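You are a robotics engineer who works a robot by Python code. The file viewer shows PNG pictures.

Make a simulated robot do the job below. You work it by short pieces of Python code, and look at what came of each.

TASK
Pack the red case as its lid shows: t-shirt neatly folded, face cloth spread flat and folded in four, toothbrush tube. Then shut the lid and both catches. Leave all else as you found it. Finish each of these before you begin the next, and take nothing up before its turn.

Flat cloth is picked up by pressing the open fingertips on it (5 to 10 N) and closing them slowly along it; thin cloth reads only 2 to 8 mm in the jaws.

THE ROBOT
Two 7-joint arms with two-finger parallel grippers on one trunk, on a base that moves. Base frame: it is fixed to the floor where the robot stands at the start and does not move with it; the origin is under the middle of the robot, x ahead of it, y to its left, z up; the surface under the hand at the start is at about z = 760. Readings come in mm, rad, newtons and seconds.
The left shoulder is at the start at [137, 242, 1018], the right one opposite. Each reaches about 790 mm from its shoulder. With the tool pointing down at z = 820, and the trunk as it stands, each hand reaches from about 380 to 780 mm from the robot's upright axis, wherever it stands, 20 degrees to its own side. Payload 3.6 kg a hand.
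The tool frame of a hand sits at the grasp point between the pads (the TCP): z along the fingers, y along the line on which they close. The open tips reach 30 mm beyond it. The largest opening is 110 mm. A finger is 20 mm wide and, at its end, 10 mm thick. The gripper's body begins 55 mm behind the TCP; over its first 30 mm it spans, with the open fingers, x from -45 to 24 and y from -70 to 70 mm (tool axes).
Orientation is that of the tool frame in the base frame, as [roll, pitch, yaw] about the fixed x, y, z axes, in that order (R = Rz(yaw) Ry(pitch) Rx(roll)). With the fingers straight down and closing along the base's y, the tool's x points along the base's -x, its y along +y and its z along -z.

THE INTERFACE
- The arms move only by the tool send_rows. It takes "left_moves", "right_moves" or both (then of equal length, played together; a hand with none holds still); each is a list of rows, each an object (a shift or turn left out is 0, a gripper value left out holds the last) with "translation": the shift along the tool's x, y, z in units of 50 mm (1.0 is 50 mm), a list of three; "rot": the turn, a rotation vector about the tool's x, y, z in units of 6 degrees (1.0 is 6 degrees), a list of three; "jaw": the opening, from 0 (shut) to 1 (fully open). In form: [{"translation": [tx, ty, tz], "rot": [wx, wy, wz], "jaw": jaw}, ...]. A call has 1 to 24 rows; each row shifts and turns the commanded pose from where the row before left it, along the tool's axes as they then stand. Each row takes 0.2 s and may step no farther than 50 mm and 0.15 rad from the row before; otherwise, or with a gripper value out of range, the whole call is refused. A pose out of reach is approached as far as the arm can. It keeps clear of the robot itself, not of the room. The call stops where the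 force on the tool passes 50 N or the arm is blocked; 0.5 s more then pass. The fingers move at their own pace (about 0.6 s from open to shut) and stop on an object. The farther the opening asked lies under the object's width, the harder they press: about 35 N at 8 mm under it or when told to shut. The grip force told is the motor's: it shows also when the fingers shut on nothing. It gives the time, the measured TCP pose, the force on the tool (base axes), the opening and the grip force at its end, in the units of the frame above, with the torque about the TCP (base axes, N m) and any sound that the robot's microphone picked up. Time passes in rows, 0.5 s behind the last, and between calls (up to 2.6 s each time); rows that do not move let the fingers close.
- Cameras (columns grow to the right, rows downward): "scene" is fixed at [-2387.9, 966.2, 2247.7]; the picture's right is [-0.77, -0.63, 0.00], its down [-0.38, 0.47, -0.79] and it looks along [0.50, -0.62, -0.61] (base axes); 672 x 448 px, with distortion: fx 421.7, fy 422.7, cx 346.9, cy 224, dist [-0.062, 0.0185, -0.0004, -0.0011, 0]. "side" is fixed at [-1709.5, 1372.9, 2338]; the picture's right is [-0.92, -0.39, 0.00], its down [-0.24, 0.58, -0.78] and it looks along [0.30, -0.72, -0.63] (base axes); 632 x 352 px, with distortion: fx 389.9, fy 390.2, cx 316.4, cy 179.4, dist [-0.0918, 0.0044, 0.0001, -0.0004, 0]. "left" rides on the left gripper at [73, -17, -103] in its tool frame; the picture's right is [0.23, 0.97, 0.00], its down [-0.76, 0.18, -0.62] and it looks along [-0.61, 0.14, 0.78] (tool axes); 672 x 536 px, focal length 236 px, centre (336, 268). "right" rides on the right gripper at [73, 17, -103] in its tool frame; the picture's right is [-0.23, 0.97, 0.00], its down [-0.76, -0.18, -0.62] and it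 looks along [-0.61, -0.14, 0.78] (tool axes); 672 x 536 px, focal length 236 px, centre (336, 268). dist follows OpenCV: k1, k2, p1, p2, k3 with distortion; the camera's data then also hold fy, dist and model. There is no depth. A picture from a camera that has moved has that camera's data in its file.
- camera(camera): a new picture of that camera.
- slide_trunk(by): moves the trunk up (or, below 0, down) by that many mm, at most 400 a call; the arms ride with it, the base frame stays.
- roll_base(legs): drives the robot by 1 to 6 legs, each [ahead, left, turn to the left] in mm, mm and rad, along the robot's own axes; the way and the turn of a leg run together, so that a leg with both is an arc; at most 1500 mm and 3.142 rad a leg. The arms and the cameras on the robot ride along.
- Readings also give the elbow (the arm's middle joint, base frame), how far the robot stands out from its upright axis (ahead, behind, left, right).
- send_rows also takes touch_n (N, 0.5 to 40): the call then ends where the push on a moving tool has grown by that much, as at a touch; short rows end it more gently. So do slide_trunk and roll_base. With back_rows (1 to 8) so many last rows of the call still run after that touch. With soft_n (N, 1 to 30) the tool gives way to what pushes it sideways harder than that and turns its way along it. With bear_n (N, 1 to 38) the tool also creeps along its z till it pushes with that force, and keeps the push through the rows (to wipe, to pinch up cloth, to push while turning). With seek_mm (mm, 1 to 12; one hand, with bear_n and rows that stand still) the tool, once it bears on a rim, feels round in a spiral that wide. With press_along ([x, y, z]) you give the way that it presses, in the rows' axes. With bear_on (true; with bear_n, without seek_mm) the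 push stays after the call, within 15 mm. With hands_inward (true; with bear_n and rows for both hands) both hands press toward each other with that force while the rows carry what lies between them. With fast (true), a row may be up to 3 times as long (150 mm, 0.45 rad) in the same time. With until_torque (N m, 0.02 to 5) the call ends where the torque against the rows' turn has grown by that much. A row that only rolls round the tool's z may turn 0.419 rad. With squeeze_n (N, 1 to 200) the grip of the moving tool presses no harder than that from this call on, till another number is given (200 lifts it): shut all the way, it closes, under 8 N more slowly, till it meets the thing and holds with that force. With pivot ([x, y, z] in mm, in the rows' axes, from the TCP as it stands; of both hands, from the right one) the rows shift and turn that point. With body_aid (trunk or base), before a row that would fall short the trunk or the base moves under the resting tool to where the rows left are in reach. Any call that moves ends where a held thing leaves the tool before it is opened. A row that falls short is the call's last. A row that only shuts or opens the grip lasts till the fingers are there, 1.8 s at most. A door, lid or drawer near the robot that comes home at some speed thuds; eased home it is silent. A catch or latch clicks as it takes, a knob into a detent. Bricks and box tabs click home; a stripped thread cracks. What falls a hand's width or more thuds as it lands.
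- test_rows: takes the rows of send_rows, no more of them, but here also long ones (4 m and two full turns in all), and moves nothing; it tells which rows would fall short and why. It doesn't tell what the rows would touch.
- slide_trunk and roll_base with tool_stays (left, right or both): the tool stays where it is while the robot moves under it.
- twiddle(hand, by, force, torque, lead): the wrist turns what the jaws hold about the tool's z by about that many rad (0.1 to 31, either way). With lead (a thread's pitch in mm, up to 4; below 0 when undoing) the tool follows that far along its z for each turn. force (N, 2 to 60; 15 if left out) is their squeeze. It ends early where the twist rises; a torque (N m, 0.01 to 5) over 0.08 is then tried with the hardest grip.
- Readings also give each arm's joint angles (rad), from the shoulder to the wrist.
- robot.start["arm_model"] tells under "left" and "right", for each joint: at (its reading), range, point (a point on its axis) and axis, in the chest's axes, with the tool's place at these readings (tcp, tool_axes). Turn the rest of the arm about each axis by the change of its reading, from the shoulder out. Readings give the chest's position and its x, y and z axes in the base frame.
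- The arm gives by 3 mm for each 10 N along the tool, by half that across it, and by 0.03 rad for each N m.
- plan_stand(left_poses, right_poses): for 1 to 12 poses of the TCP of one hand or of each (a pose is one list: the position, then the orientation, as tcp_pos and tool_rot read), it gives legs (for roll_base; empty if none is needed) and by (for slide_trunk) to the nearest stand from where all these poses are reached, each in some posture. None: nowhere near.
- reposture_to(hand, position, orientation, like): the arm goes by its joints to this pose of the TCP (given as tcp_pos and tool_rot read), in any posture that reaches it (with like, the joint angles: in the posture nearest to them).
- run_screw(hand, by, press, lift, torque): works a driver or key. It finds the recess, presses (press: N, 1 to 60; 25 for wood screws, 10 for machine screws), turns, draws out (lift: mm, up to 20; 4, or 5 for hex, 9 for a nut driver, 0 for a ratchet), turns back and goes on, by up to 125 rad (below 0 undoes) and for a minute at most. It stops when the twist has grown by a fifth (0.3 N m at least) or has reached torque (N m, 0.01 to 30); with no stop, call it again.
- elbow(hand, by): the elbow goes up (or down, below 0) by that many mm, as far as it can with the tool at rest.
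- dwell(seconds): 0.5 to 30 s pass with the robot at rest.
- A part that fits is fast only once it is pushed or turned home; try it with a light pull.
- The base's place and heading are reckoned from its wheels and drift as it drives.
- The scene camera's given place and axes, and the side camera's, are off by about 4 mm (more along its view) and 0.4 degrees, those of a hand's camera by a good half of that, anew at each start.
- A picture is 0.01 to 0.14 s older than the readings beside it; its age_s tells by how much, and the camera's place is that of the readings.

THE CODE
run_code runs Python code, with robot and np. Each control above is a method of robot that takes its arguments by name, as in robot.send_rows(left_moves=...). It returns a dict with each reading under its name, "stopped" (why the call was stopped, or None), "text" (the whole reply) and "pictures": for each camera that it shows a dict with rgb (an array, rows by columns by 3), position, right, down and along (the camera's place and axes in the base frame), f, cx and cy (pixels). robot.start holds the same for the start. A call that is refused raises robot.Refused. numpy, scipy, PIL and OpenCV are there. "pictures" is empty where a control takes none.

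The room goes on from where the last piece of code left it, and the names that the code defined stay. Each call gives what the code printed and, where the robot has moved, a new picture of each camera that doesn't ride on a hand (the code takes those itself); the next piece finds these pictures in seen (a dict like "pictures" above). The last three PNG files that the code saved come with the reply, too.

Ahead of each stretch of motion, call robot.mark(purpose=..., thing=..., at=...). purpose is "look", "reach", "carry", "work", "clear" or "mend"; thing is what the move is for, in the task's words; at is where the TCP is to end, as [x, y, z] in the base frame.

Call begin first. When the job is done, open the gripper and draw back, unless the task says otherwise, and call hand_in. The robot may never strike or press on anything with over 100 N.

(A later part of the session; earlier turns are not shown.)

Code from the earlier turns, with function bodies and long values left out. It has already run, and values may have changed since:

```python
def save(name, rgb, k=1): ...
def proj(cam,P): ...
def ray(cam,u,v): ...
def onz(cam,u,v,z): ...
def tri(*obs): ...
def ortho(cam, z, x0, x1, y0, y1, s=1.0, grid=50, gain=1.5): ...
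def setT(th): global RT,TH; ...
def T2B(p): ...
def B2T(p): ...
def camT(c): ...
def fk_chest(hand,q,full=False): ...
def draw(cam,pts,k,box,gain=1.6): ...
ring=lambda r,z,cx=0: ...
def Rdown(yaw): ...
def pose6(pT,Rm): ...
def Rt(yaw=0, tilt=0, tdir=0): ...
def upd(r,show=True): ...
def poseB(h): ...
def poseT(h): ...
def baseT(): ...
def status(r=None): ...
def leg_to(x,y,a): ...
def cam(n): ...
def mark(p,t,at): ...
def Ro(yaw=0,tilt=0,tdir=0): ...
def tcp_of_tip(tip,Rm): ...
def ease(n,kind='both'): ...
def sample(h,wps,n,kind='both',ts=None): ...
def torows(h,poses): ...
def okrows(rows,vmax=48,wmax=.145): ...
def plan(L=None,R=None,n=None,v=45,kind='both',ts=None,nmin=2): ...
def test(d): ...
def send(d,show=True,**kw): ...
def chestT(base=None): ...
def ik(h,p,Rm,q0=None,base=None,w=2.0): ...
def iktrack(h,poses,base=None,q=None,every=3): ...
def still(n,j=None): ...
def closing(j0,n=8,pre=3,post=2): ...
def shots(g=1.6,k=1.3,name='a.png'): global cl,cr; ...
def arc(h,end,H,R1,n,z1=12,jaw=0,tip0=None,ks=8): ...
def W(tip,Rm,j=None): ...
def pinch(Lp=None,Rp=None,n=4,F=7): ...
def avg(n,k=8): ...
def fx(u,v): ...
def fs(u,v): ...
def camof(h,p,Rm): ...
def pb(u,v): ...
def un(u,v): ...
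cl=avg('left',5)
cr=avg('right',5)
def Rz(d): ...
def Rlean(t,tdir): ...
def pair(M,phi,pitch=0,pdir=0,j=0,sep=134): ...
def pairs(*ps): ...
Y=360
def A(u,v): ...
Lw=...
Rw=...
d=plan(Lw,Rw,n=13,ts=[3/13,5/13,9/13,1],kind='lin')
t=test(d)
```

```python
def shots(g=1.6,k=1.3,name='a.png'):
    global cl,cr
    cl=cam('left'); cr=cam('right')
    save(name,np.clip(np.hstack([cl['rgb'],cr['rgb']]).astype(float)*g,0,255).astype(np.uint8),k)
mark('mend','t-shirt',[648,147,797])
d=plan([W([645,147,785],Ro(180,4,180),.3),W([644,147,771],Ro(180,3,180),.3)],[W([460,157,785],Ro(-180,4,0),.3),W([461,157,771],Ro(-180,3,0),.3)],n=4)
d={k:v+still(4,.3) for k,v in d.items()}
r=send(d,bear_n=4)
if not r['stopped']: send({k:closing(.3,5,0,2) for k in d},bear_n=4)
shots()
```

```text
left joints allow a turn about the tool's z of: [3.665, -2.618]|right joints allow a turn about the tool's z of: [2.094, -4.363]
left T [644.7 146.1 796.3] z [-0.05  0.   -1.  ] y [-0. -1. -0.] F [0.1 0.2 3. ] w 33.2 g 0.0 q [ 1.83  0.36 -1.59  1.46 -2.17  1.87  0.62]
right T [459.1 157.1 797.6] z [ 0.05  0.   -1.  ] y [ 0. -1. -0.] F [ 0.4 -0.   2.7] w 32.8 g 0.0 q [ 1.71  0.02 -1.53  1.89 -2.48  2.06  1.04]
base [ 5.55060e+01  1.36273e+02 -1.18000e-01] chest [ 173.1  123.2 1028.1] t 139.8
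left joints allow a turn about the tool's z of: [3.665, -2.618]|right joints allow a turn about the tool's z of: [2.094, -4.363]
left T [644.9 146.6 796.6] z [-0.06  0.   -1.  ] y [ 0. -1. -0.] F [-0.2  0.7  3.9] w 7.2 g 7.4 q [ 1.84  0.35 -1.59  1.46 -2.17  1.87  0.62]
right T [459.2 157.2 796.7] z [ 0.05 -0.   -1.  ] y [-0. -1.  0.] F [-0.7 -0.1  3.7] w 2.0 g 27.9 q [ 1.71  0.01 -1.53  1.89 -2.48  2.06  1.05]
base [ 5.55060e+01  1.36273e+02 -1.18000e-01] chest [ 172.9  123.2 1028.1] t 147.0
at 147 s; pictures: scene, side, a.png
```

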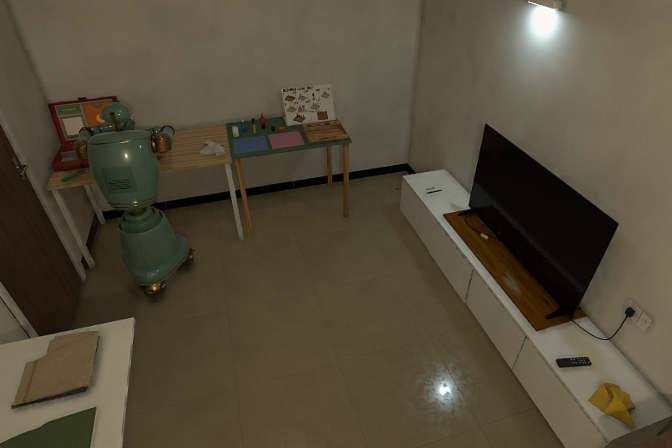

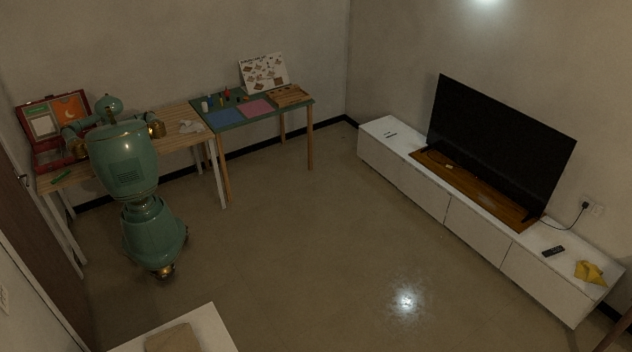

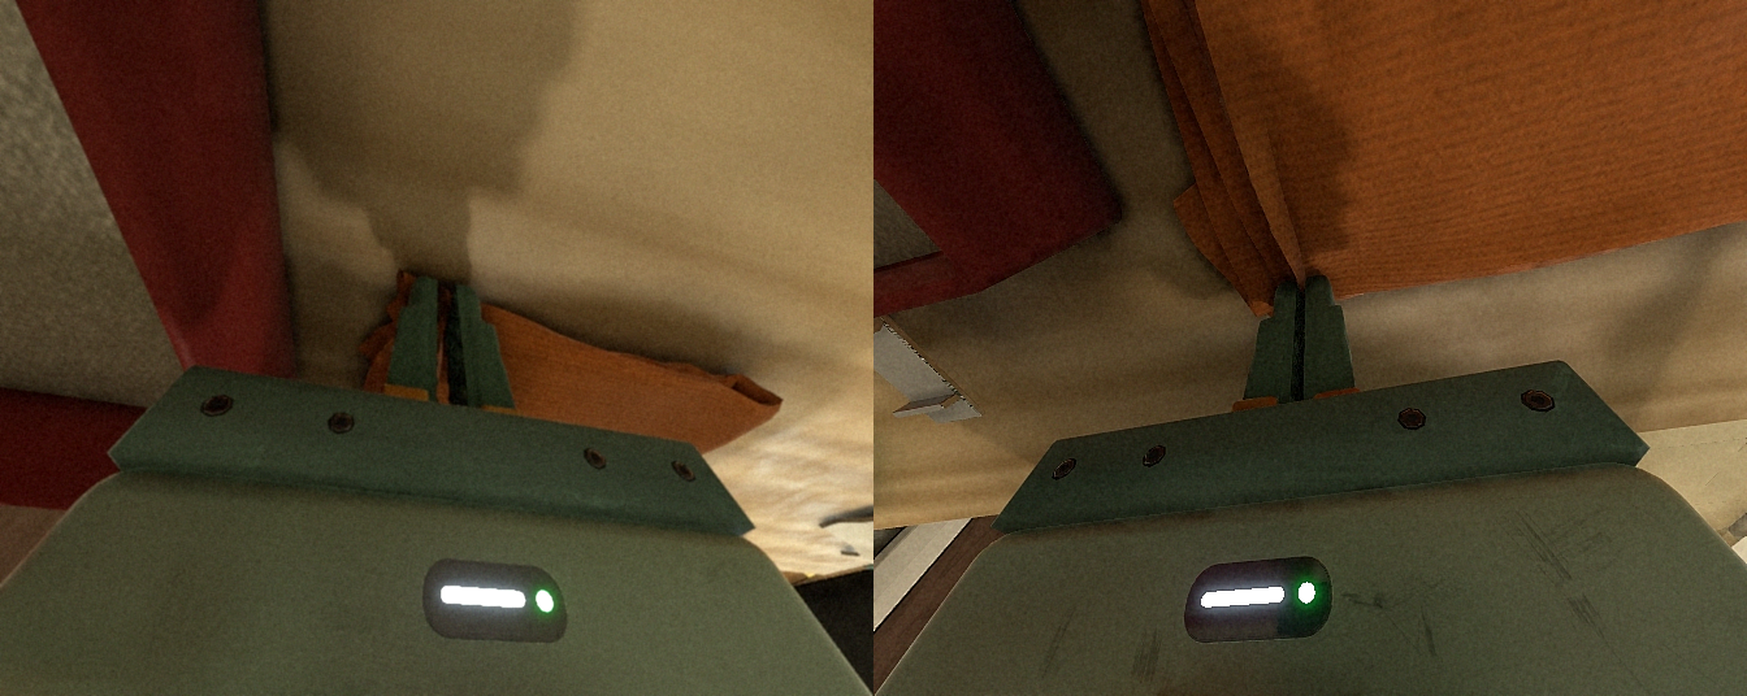

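```python
Lw=[W([645,142,800],Ro(180,2,180),0),W([644,110,862],Ro(180),0),W([643,45,898],Ro(180),0)]
Rw=[W([461,152,800],Ro(-180,2,0),0),W([462,118,862],Ro(-180),0),W([463,52,898],Ro(-180),0)]
d=plan(Lw,Rw,n=8); t=test(d)
if 'every row' in t['text']:
    mark('mend','t-shirt',[640,-250,815]); r=send(d); shots()
```

```text
8 rows: every row is in reach
left joints allow a turn about the tool's z of: [3.491, -2.793]|right joints allow a turn about the tool's z of: [2.618, -4.014]
left T [641.9  44.7 926. ] z [-0.  0. -1.] y [ 0. -1. -0.] F [-0.2  0.3 -0.1] w 6.8 g 5.8 q [ 2.1   0.03 -1.56  1.15 -2.09  2.05  0.56]
right T [463.5  51.1 925.2] z [-0.    0.01 -1.  ] y [-0.   -1.   -0.01] F [-0.2 -0.1 -0.3] w 2.0 g 28.1 q [ 1.94  0.34 -1.29  2.07 -2.21  2.27  0.83]
base [ 5.55060e+01  1.36273e+02 -1.18000e-01] chest [ 173.4  123.2 1027.9] t 150.7
at 151 s; pictures: scene, side, a.png
```

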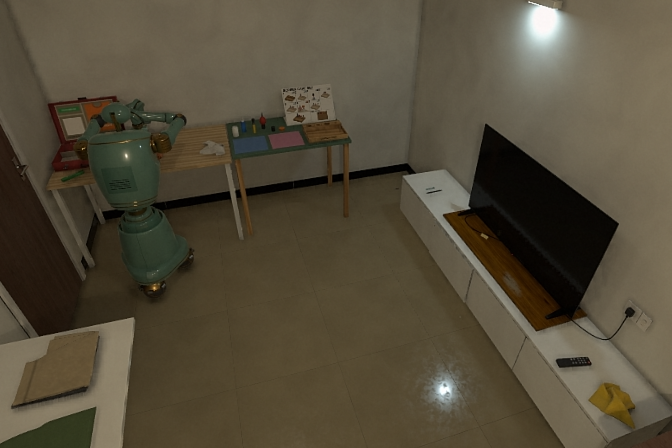

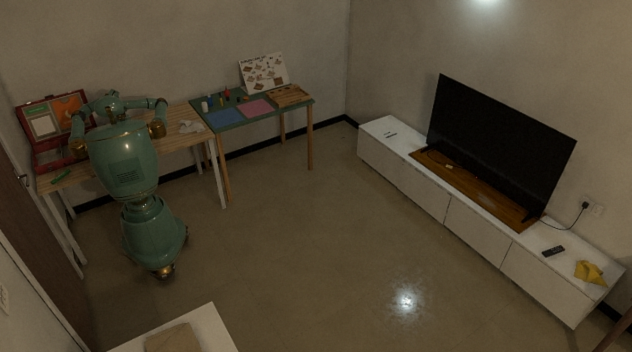

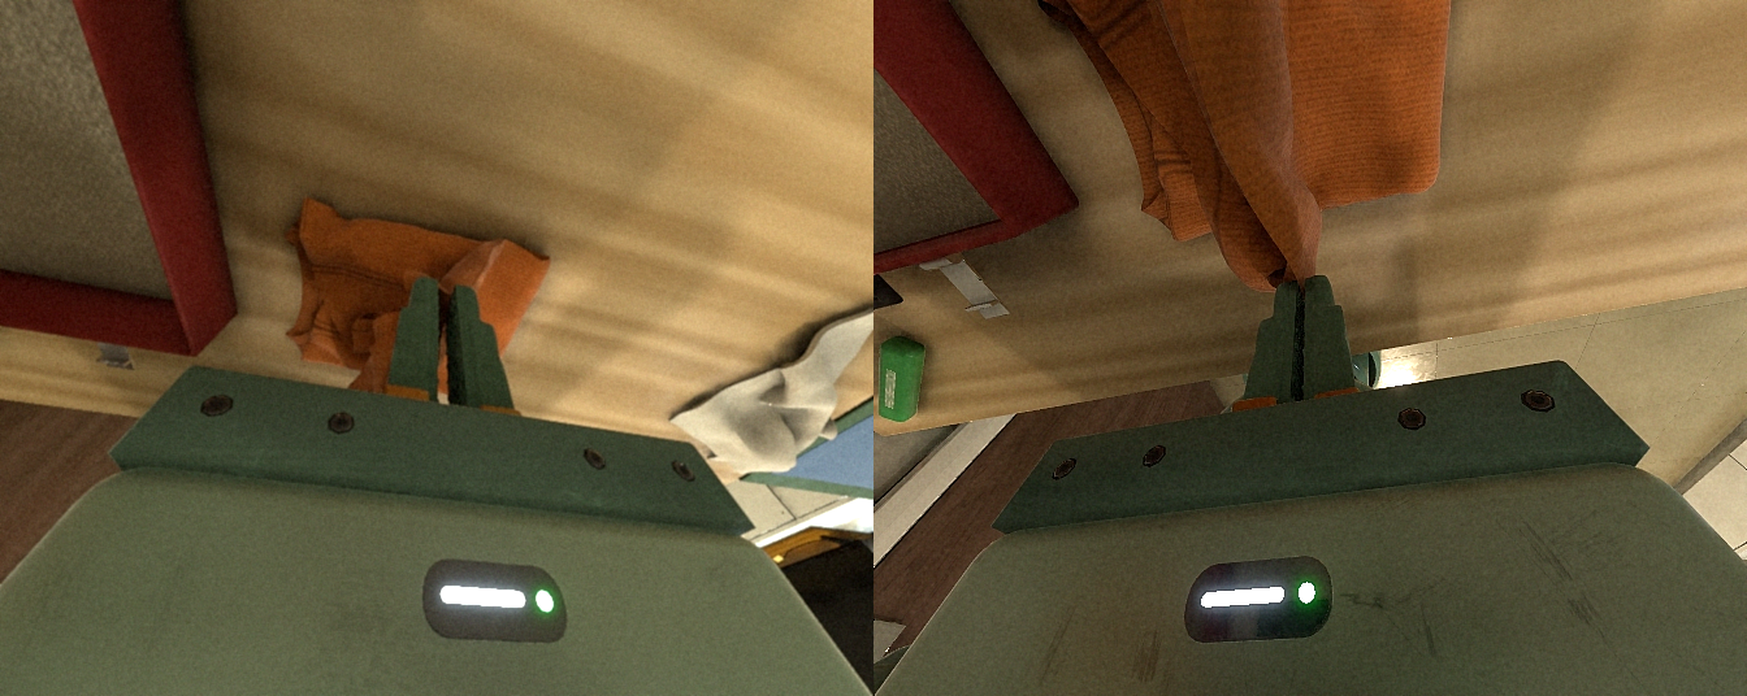

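```python
b=baseT()
r=upd(robot.roll_base(legs=[leg_to(b[0],b[1]-200,b[2])]),False)
Lw=[W([640,-205,862],Ro(180,2,90),0),W([638,-236,820],Ro(180,3,90),0),W([636,-250,782],Ro(180,3,90),0)]
Rw=[W([462,-198,862],Ro(-180,4,90),0),W([461,-229,820],Ro(-180,8,90),0),W([460,-243,782],Ro(-180,10,90),0)]
d=plan(Lw,Rw,n=8); t=test(d)
if 'every row' in t['text'] and not r['stopped']:
    r=send(d)
shots()
save('b.png',np.hstack([ortho(cl,770,420,700,-330,30,2.2,gain=1.8),ortho(cr,770,420,700,-330,30,2.2,gain=1.8)]))
```

```text
8 rows: every row is in reach
left joints allow a turn about the tool's z of: [3.491, -2.443]|right joints allow a turn about the tool's z of: [2.793, -4.014]
left T [ 635.8 -250.6  811.8] z [-0.    0.05 -1.  ] y [ 0.   -1.   -0.05] F [-0.1  0.3  0.1] w 6.8 g 6.1 q [ 1.89 -0.41 -1.67  0.56 -2.13  1.9   0.48]
right T [ 459.9 -248.1  811.2] z [ 0.    0.17 -0.99] y [ 0.   -0.99 -0.17] F [ 0.1 -0.2  0.4] w 2.0 g 28.8 q [ 1.57  0.82 -1.29  2.31 -2.3   1.92  0.71]
base [ 59.317 -60.992  -0.122] chest [ 174.4  -75.6 1028. ] t 156.0
at 156 s; pictures: scene, side, a.png, b.png
```

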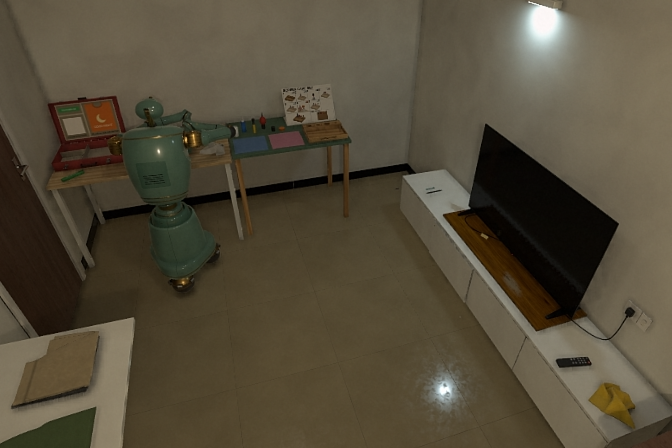

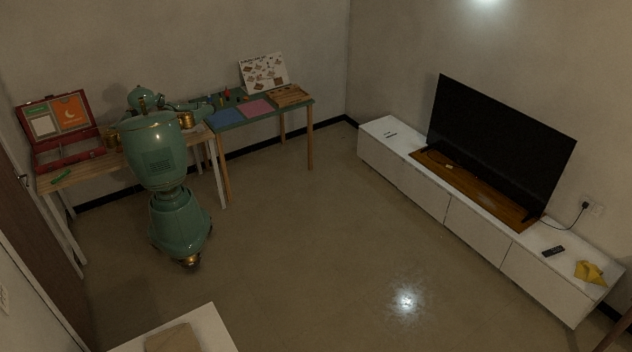

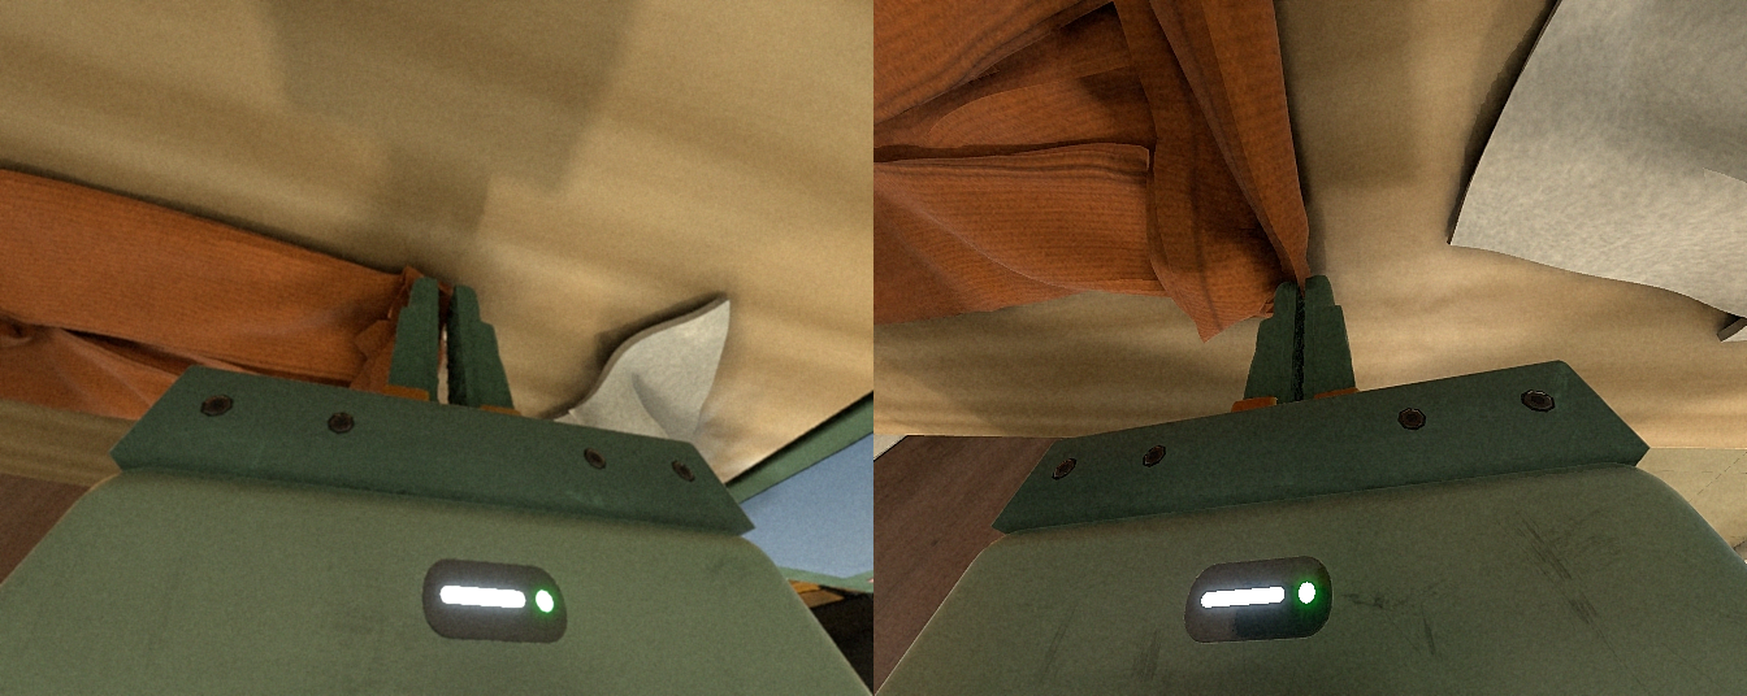

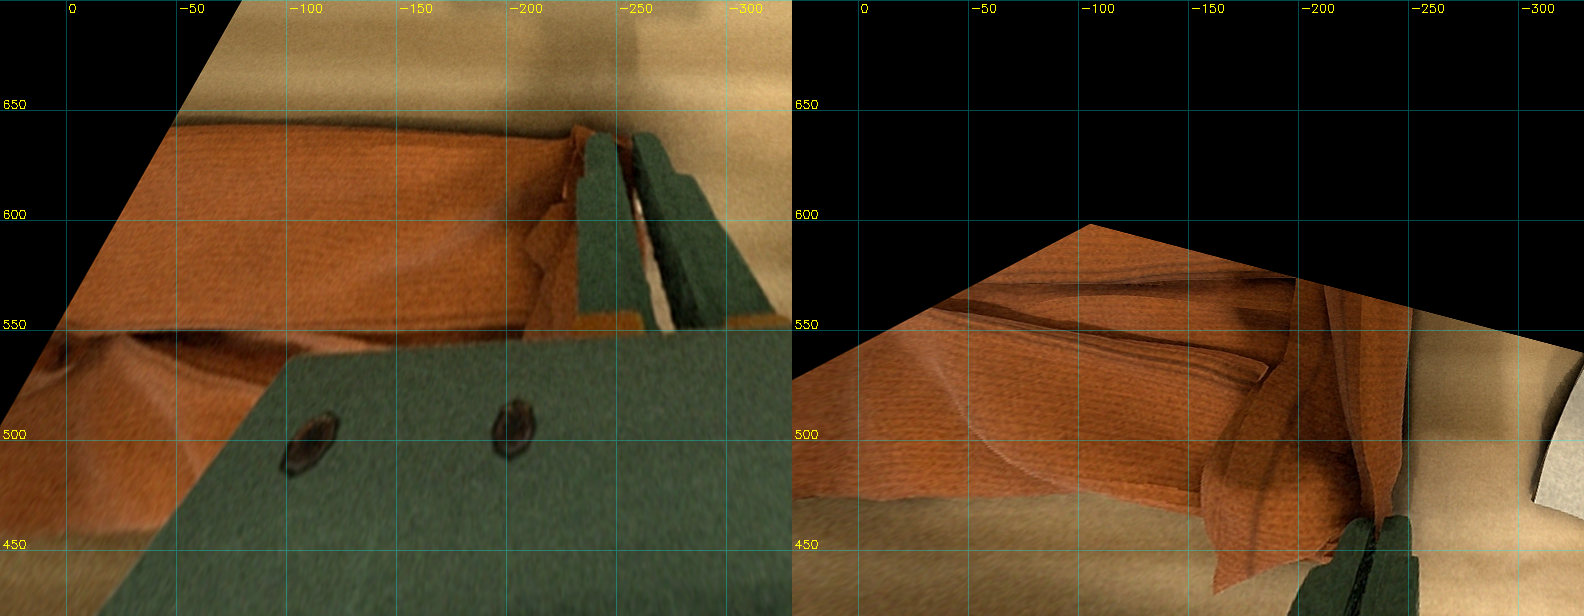

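```python
Lw=[W([636,-251,781],Ro(180,2,90),.2),W([634,-268,778],Ro(180,4,-90),.22),W([632,-286,781],Ro(180,10,-90),.22),W([630,-275,830],Ro(178,8,-90),.24),W([610,-60,900],Ro(135),.3),W([590,130,900],Ro(90),.33)]
Rw=[W([460,-244,781],Ro(-180,8,90),.2),W([462,-262,778],Ro(-180,3,90),.22),W([464,-280,781],Ro(-180),.22),W([460,-280,830],Ro(-178),.24),W([490,-275,890],Ro(-135),.3),W([560,-265,890],Ro(-90),.33)]
d=plan(Lw,Rw,n=22,ts=np.array([3,5,7,10,16,22])/22,kind='lin'); print([okrows(v) for v in d.values()]); t=test(d)
if 'every row' in t['text'] and all(okrows(v) for v in d.values()):
    mark('mend','t-shirt',Lw[-1][0]); r=send(d); shots()
    save('b.png',np.hstack([ortho(cl,775,420,700,-60,240,2.7,gain=1.8),ortho(cr,775,420,700,-360,-60,2.7,gain=1.8)]))
```

```text
[True, True]
22 rows: every row is in reach
left joints allow a turn about the tool's z of: [1.92, -4.538]|right joints allow a turn about the tool's z of: [4.538, -1.92]
left T [590.2 130.  930. ] z [ 0.   -0.01 -1.  ] y [-1.  0. -0.] F [0.2 0.2 0.4] w 37.0 g 0.0 q [ 2.29  0.95 -1.73  1.96 -1.96  2.   -1.12]
right T [ 560.6 -265.   920.2] z [ 0.  0. -1.] y [ 1. -0.  0.] F [-0.  -0.1  0.2] w 37.0 g 0.0 q [ 2.13  0.64 -1.58  1.85 -2.02  2.02 -1.14]
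base [ 59.234 -61.047  -0.122] chest [ 174.5  -75.3 1027.1] t 161.5
at 162 s; pictures: scene, side, a.png, b.png
```

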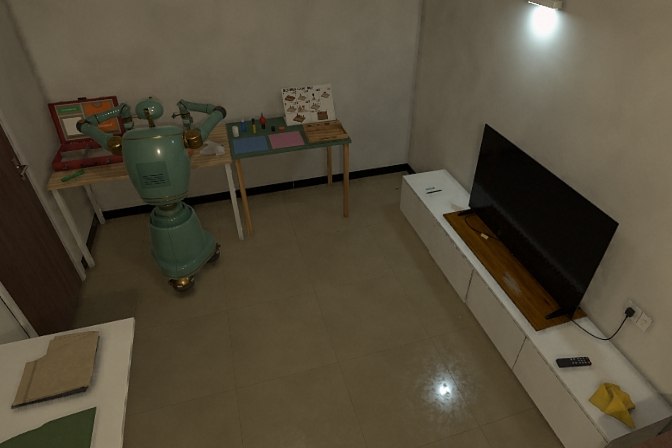

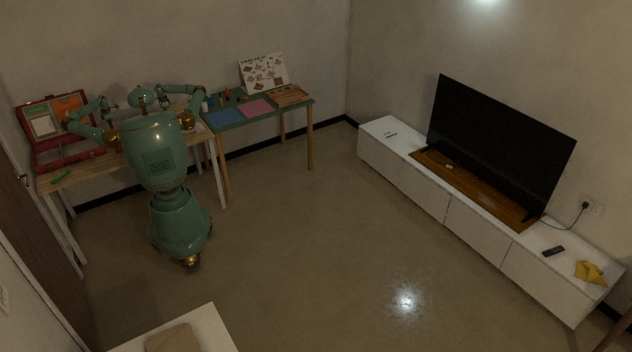

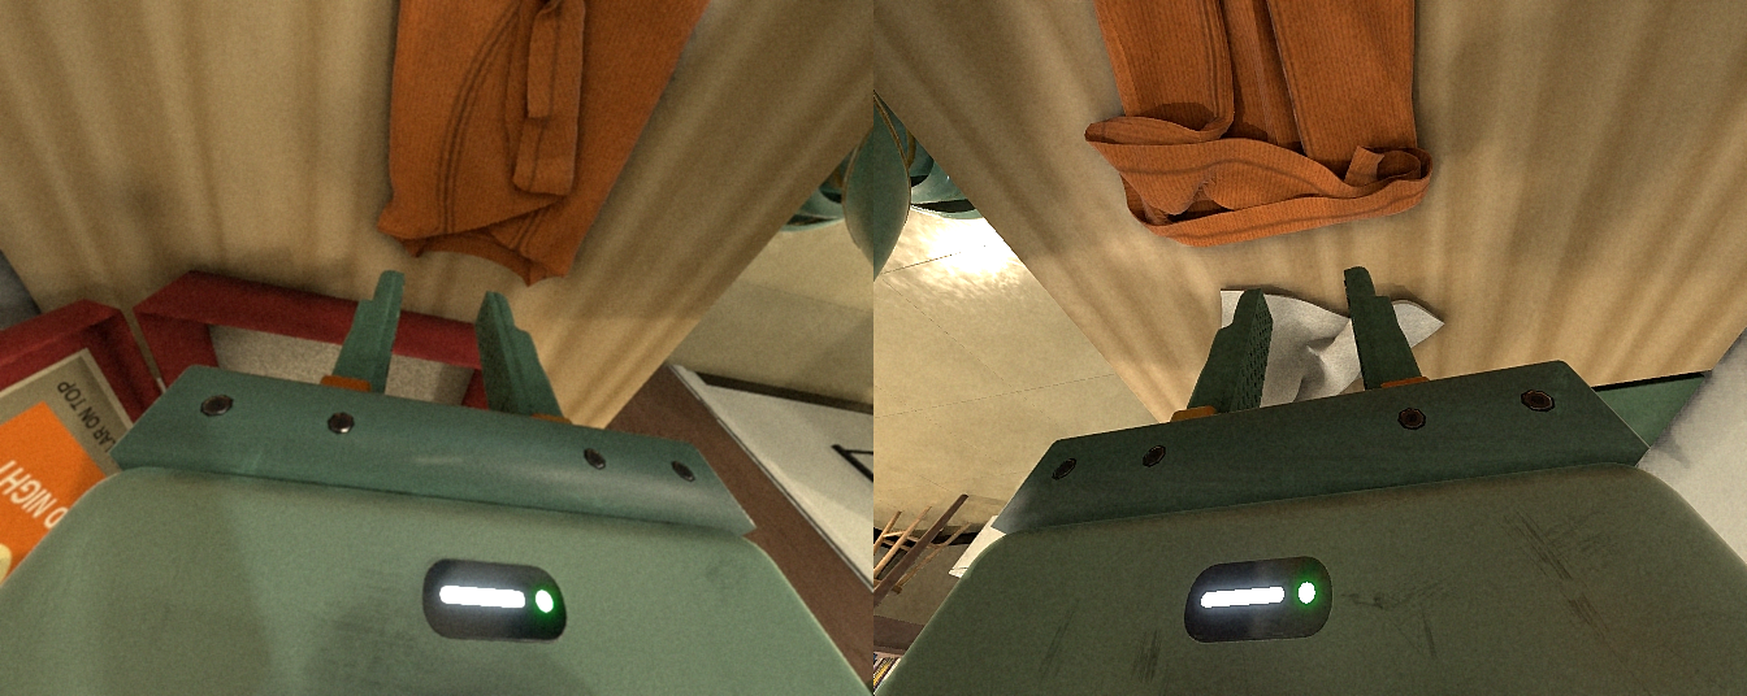

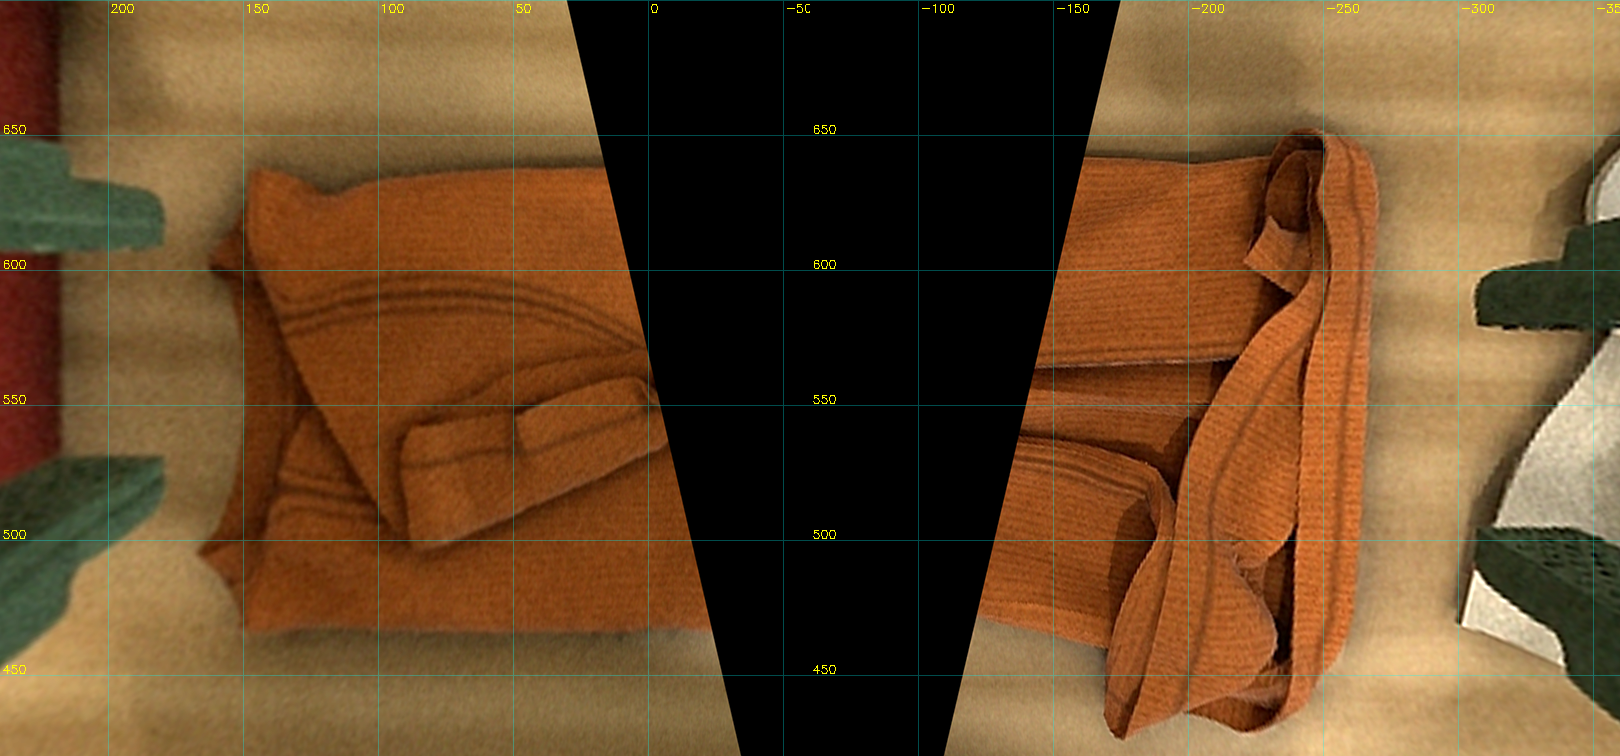

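```python
cr=avg('right',8); cl=avg('left',8)
save('a.png',draw(cr,[],5,(150,50,450,210),2.2)); save('b.png',draw(cl,[],5,(270,0,520,230),2.4))
```

```text
at 162 s; pictures: a.png, b.png
```

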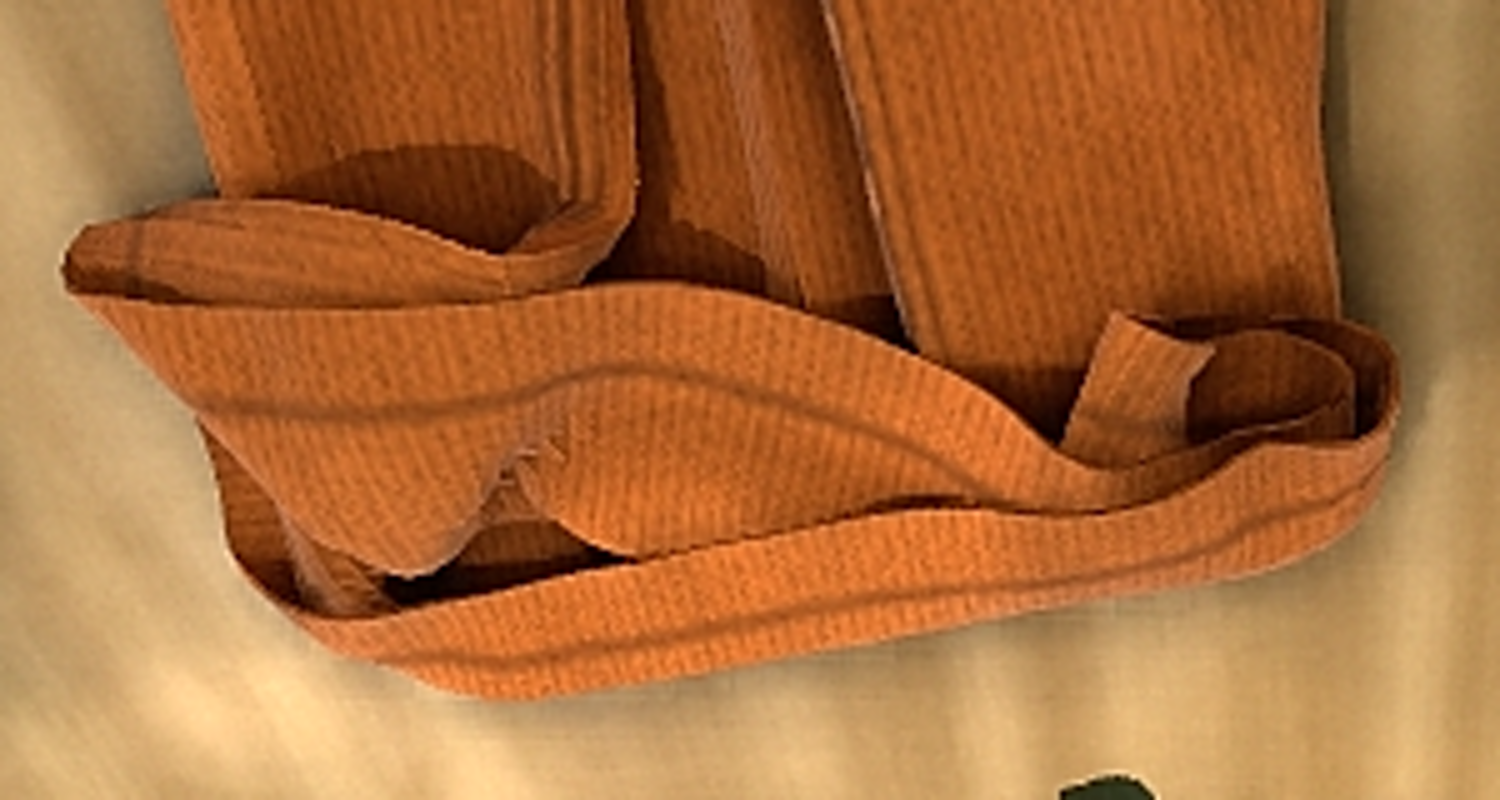

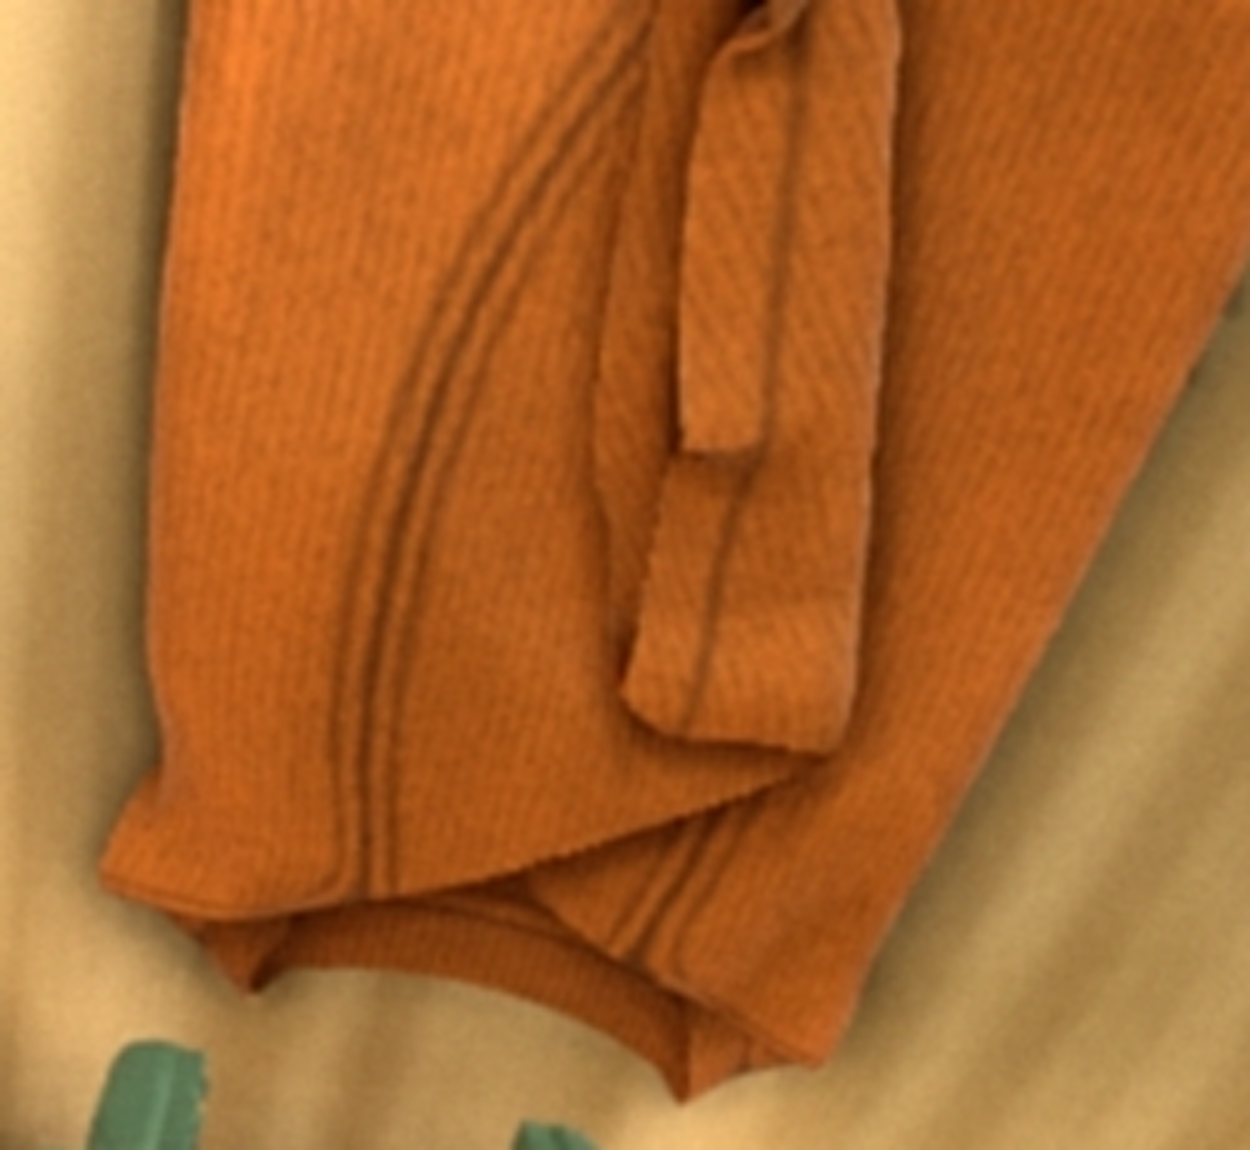

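```python
cr0=cr; cl0=cl
Lw=[W([584,122,805],Ro(90),.3)]; Rw=[W([598,-232,860],Ro(-90),.36),W([603,-222,822],Ro(-90),.36)]
d=plan(Lw,Rw,n=5); t=test(d)
if 'every row' in t['text']:
    mark('mend','t-shirt',Lw[-1][0]); r=send(d); shots(); cr=avg('right',5)
    save('b.png',draw(cr,[],4,(150,100,500,330),2.2))
    save('c.png',ortho(cl,778,460,680,20,220,3.5,gain=1.9))
```

```text
5 rows: every row is in reach
left joints allow a turn about the tool's z of: [2.094, -4.363]|right joints allow a turn about the tool's z of: [4.538, -1.92]
left T [584.  122.2 834.2] z [-0.  0. -1.] y [-1.  0.  0.] F [-0.2  0.3 -0.1] w 34.0 g 0.1 q [ 2.07  0.96 -1.76  2.04 -2.07  1.79 -0.95]
right T [ 602.3 -221.9  851.2] z [-0.  0. -1.] y [ 1. -0. -0.] F [-0.1 -0.1  0. ] w 40.0 g 0.0 q [ 1.99  0.46 -1.62  1.66 -2.09  1.88 -1.09]
base [ 59.289 -61.131  -0.122] chest [ 174.6  -75.6 1027.1] t 162.9
at 163 s; pictures: scene, side, a.png, b.png, c.png
```

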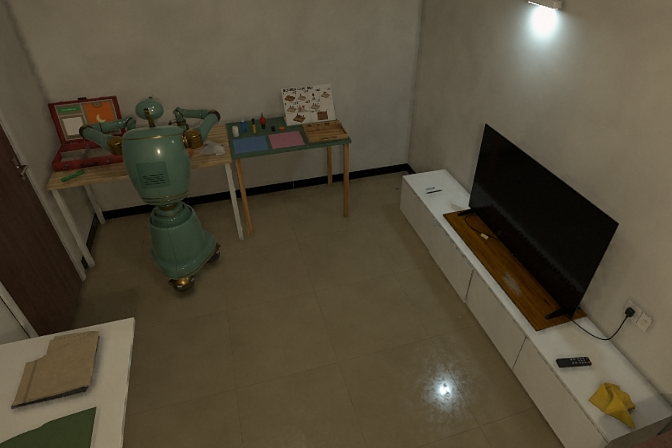

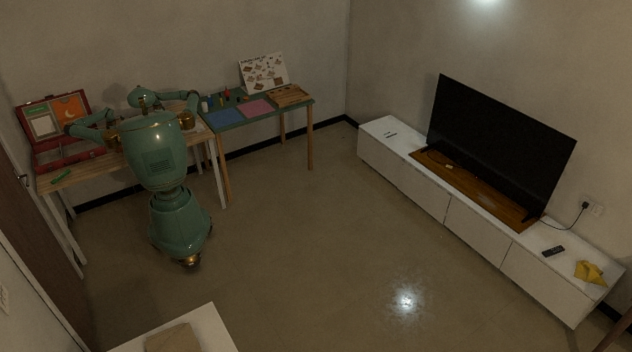

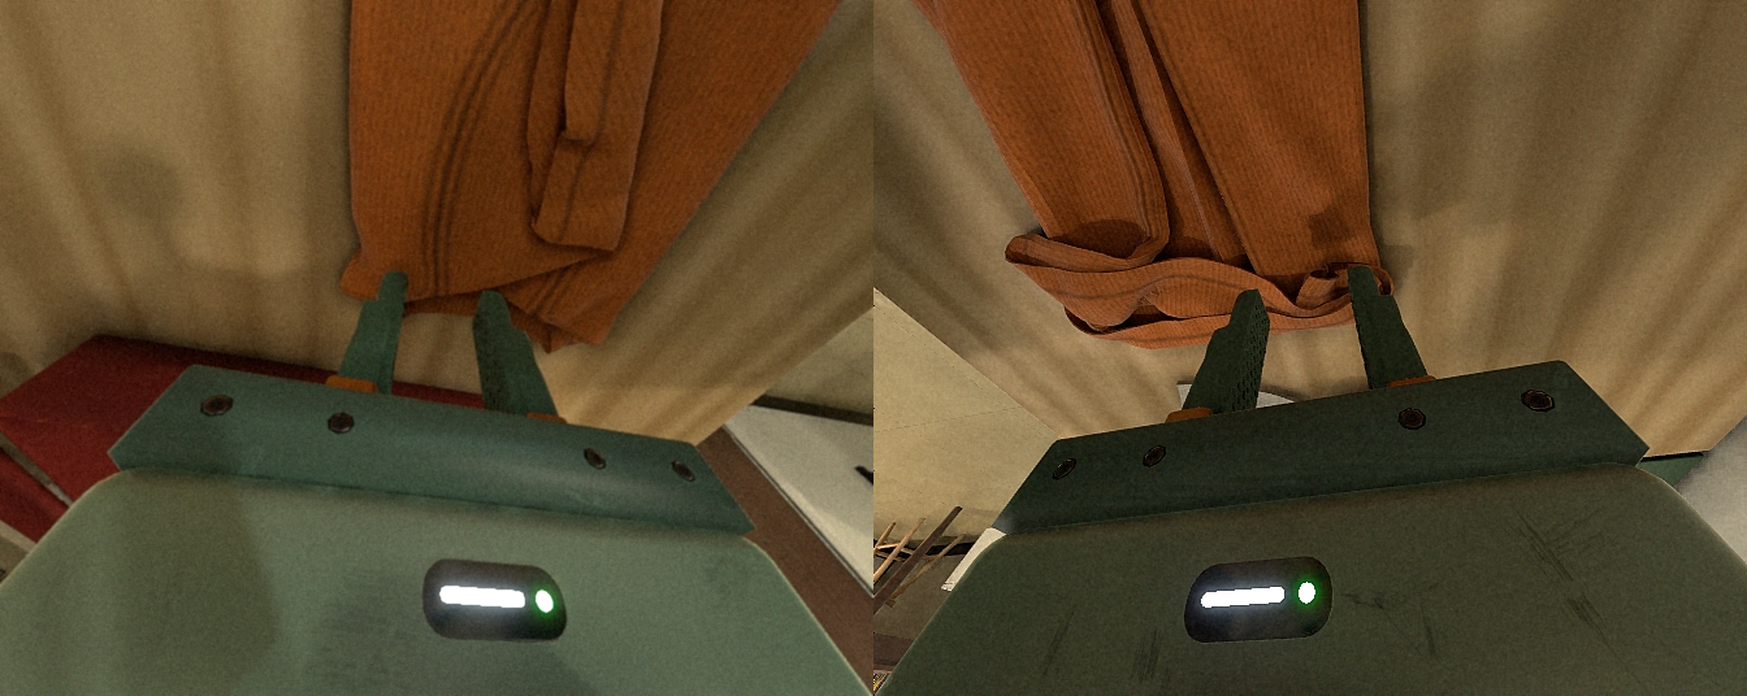

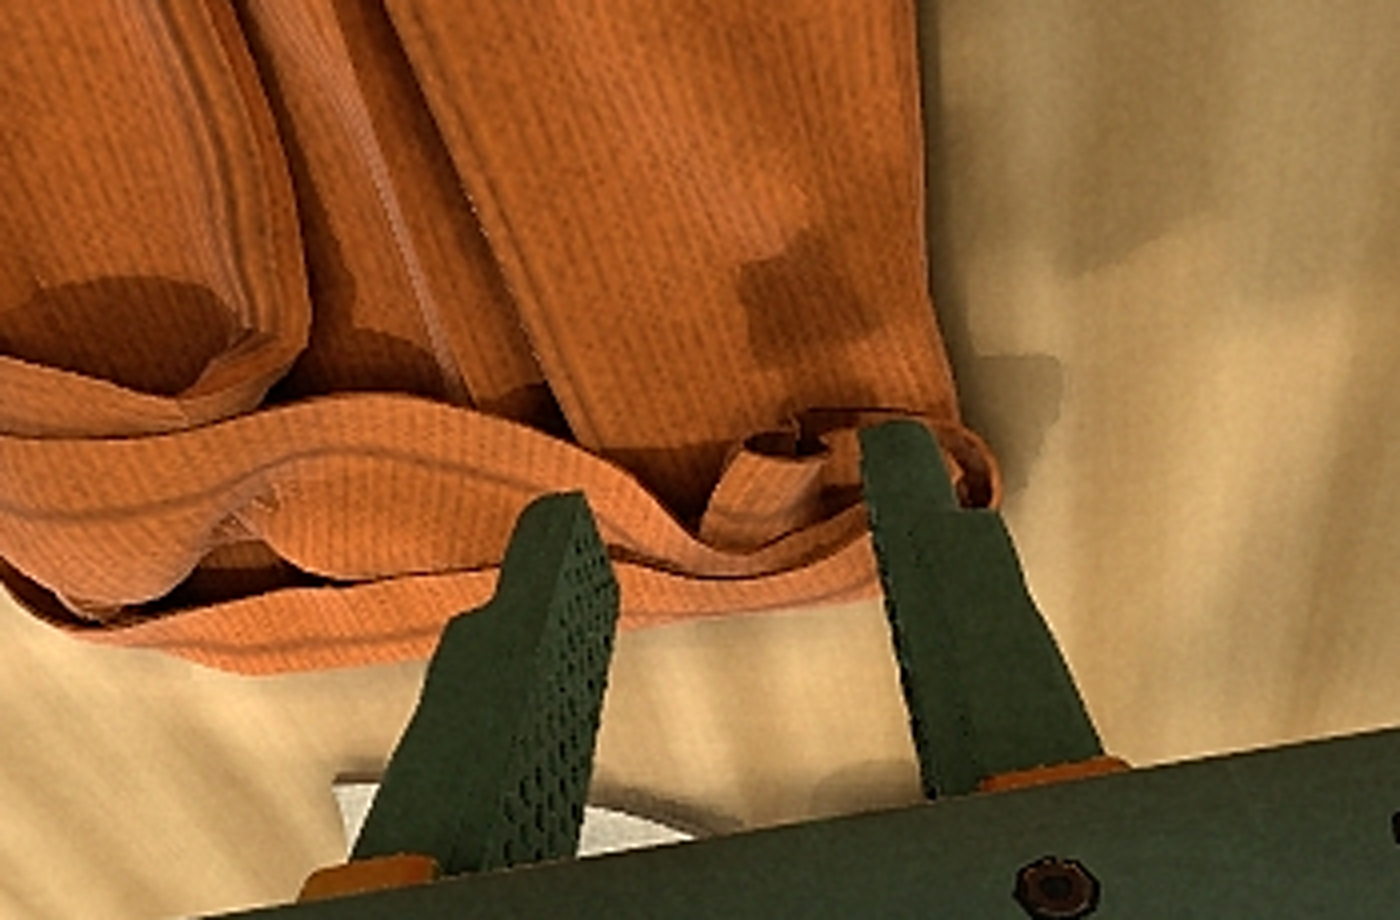

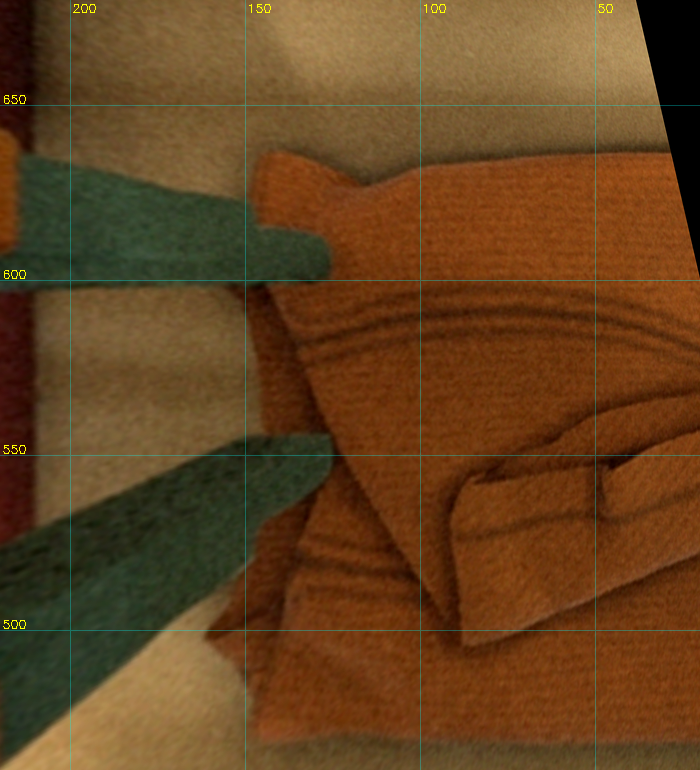

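```python
o0=lambda u,v:(cr0,150+u/5,50+v/5); o1=lambda u,v:(cr,150+u/4,100+v/4)
for a,b in [((1118,313),(745,441)),((1213,347),(828,455)),((1062,445),(698,535)),((1110,472),(738,551))]: print(tri(o0(*a),o1(*b)))
l0=lambda u,v:(cl0,270+u/5,v/5)
for a,b in [((365,897),(441,297)),((825,757),(614,251)),((683,1103),(549,353)),((683,448),(562,140))]: print(tri(l0(*a),A(*b)))
```

```text
(array([ 601.96288341, -218.67753004,  797.11303281]), [0.566750737575134, 0.5667507375750859])
(array([ 616.39138167, -226.97364212,  793.33579869]), [0.2101178078596375, 0.21011780785962847])
(array([ 589.66073319, -234.66808909,  798.78023698]), [0.033027544514649544, 0.03302754451460223])
(array([ 596.56204305, -240.37844005,  798.35388994]), [0.531139587912075, 0.5311395879120833])
(array([580.36912028, 134.4864181 , 779.85958929]), [1.3947149117039253, 1.3947149117036661])
(array([503.00445454,  86.05665138, 788.48831901]), [0.991956211134879, 0.9919562111348247])
(array([489.31518378, 170.5870549 , 763.93114712]), [0.672802086030213, 0.6728020860301576])
(array([548.20343199,  49.02116194, 785.42820729]), [0.0073363044432823935, 0.0073363044432849635])
at 163 s; pictures: none, as the robot has not moved
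```

```python
def closing(j0,n=4,pre=0,post=2):
    js=list(np.linspace(j0,.14,n)[1:]) if j0>.18 else []
    return still(pre,j0)+[{'translation':[0,0,0],'rot':[0,0,0],'jaw':float(j)} for j in js]+still(1+post,0)
mark('mend','t-shirt',[583,122,797])
send(plan([W([583,122,772],Ro(90),.3)],[W([606,-220,781],Ro(-90),.33)],n=4),show=False)
r=send({'left_moves':still(3,.3)},bear_n=3)
r=send({'left_moves':closing(.3,4),'right_moves':closing(.33,4)})
shots()
```

```text
left joints allow a turn about the tool's z of: [2.094, -4.363]
left T [583.8 122.7 800.3] z [-0.  0. -1.] y [-1.  0.  0.] F [0.1 0.7 0.4] w 34.0 g 0.0 q [ 1.99  0.96 -1.78  2.03 -2.11  1.71 -0.91]
right T [ 606.5 -220.2  811.1] z [-0.  0. -1.] y [ 1. -0. -0.] F [-0.  -0.1  0.1] w 37.0 g 0.0 q [ 1.9   0.44 -1.63  1.63 -2.15  1.83 -1.07]
base [ 59.317 -60.992  -0.122] chest [ 174.2  -75.3 1028.3] t 165.3
left joints allow a turn about the tool's z of: [2.094, -4.363]|right joints allow a turn about the tool's z of: [4.363, -1.92]
left T [583.3 122.4 799.5] z [-0. -0. -1.] y [-1. -0.  0.] F [0.5 0.5 0.5] w 2.0 g 34.7 q [ 1.98  0.96 -1.78  2.03 -2.11  1.71 -0.9 ]
right T [ 606.2 -220.5  810.7] z [-0.  0. -1.] y [ 1. -0. -0.] F [0.2 0.1 0.3] w 1.8 g 35.2 q [ 1.9   0.44 -1.63  1.64 -2.15  1.83 -1.07]
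base [ 59.373 -61.076  -0.122] chest [ 174.2  -75.3 1028.3] t 167.5
at 168 s; pictures: scene, side, a.png
```

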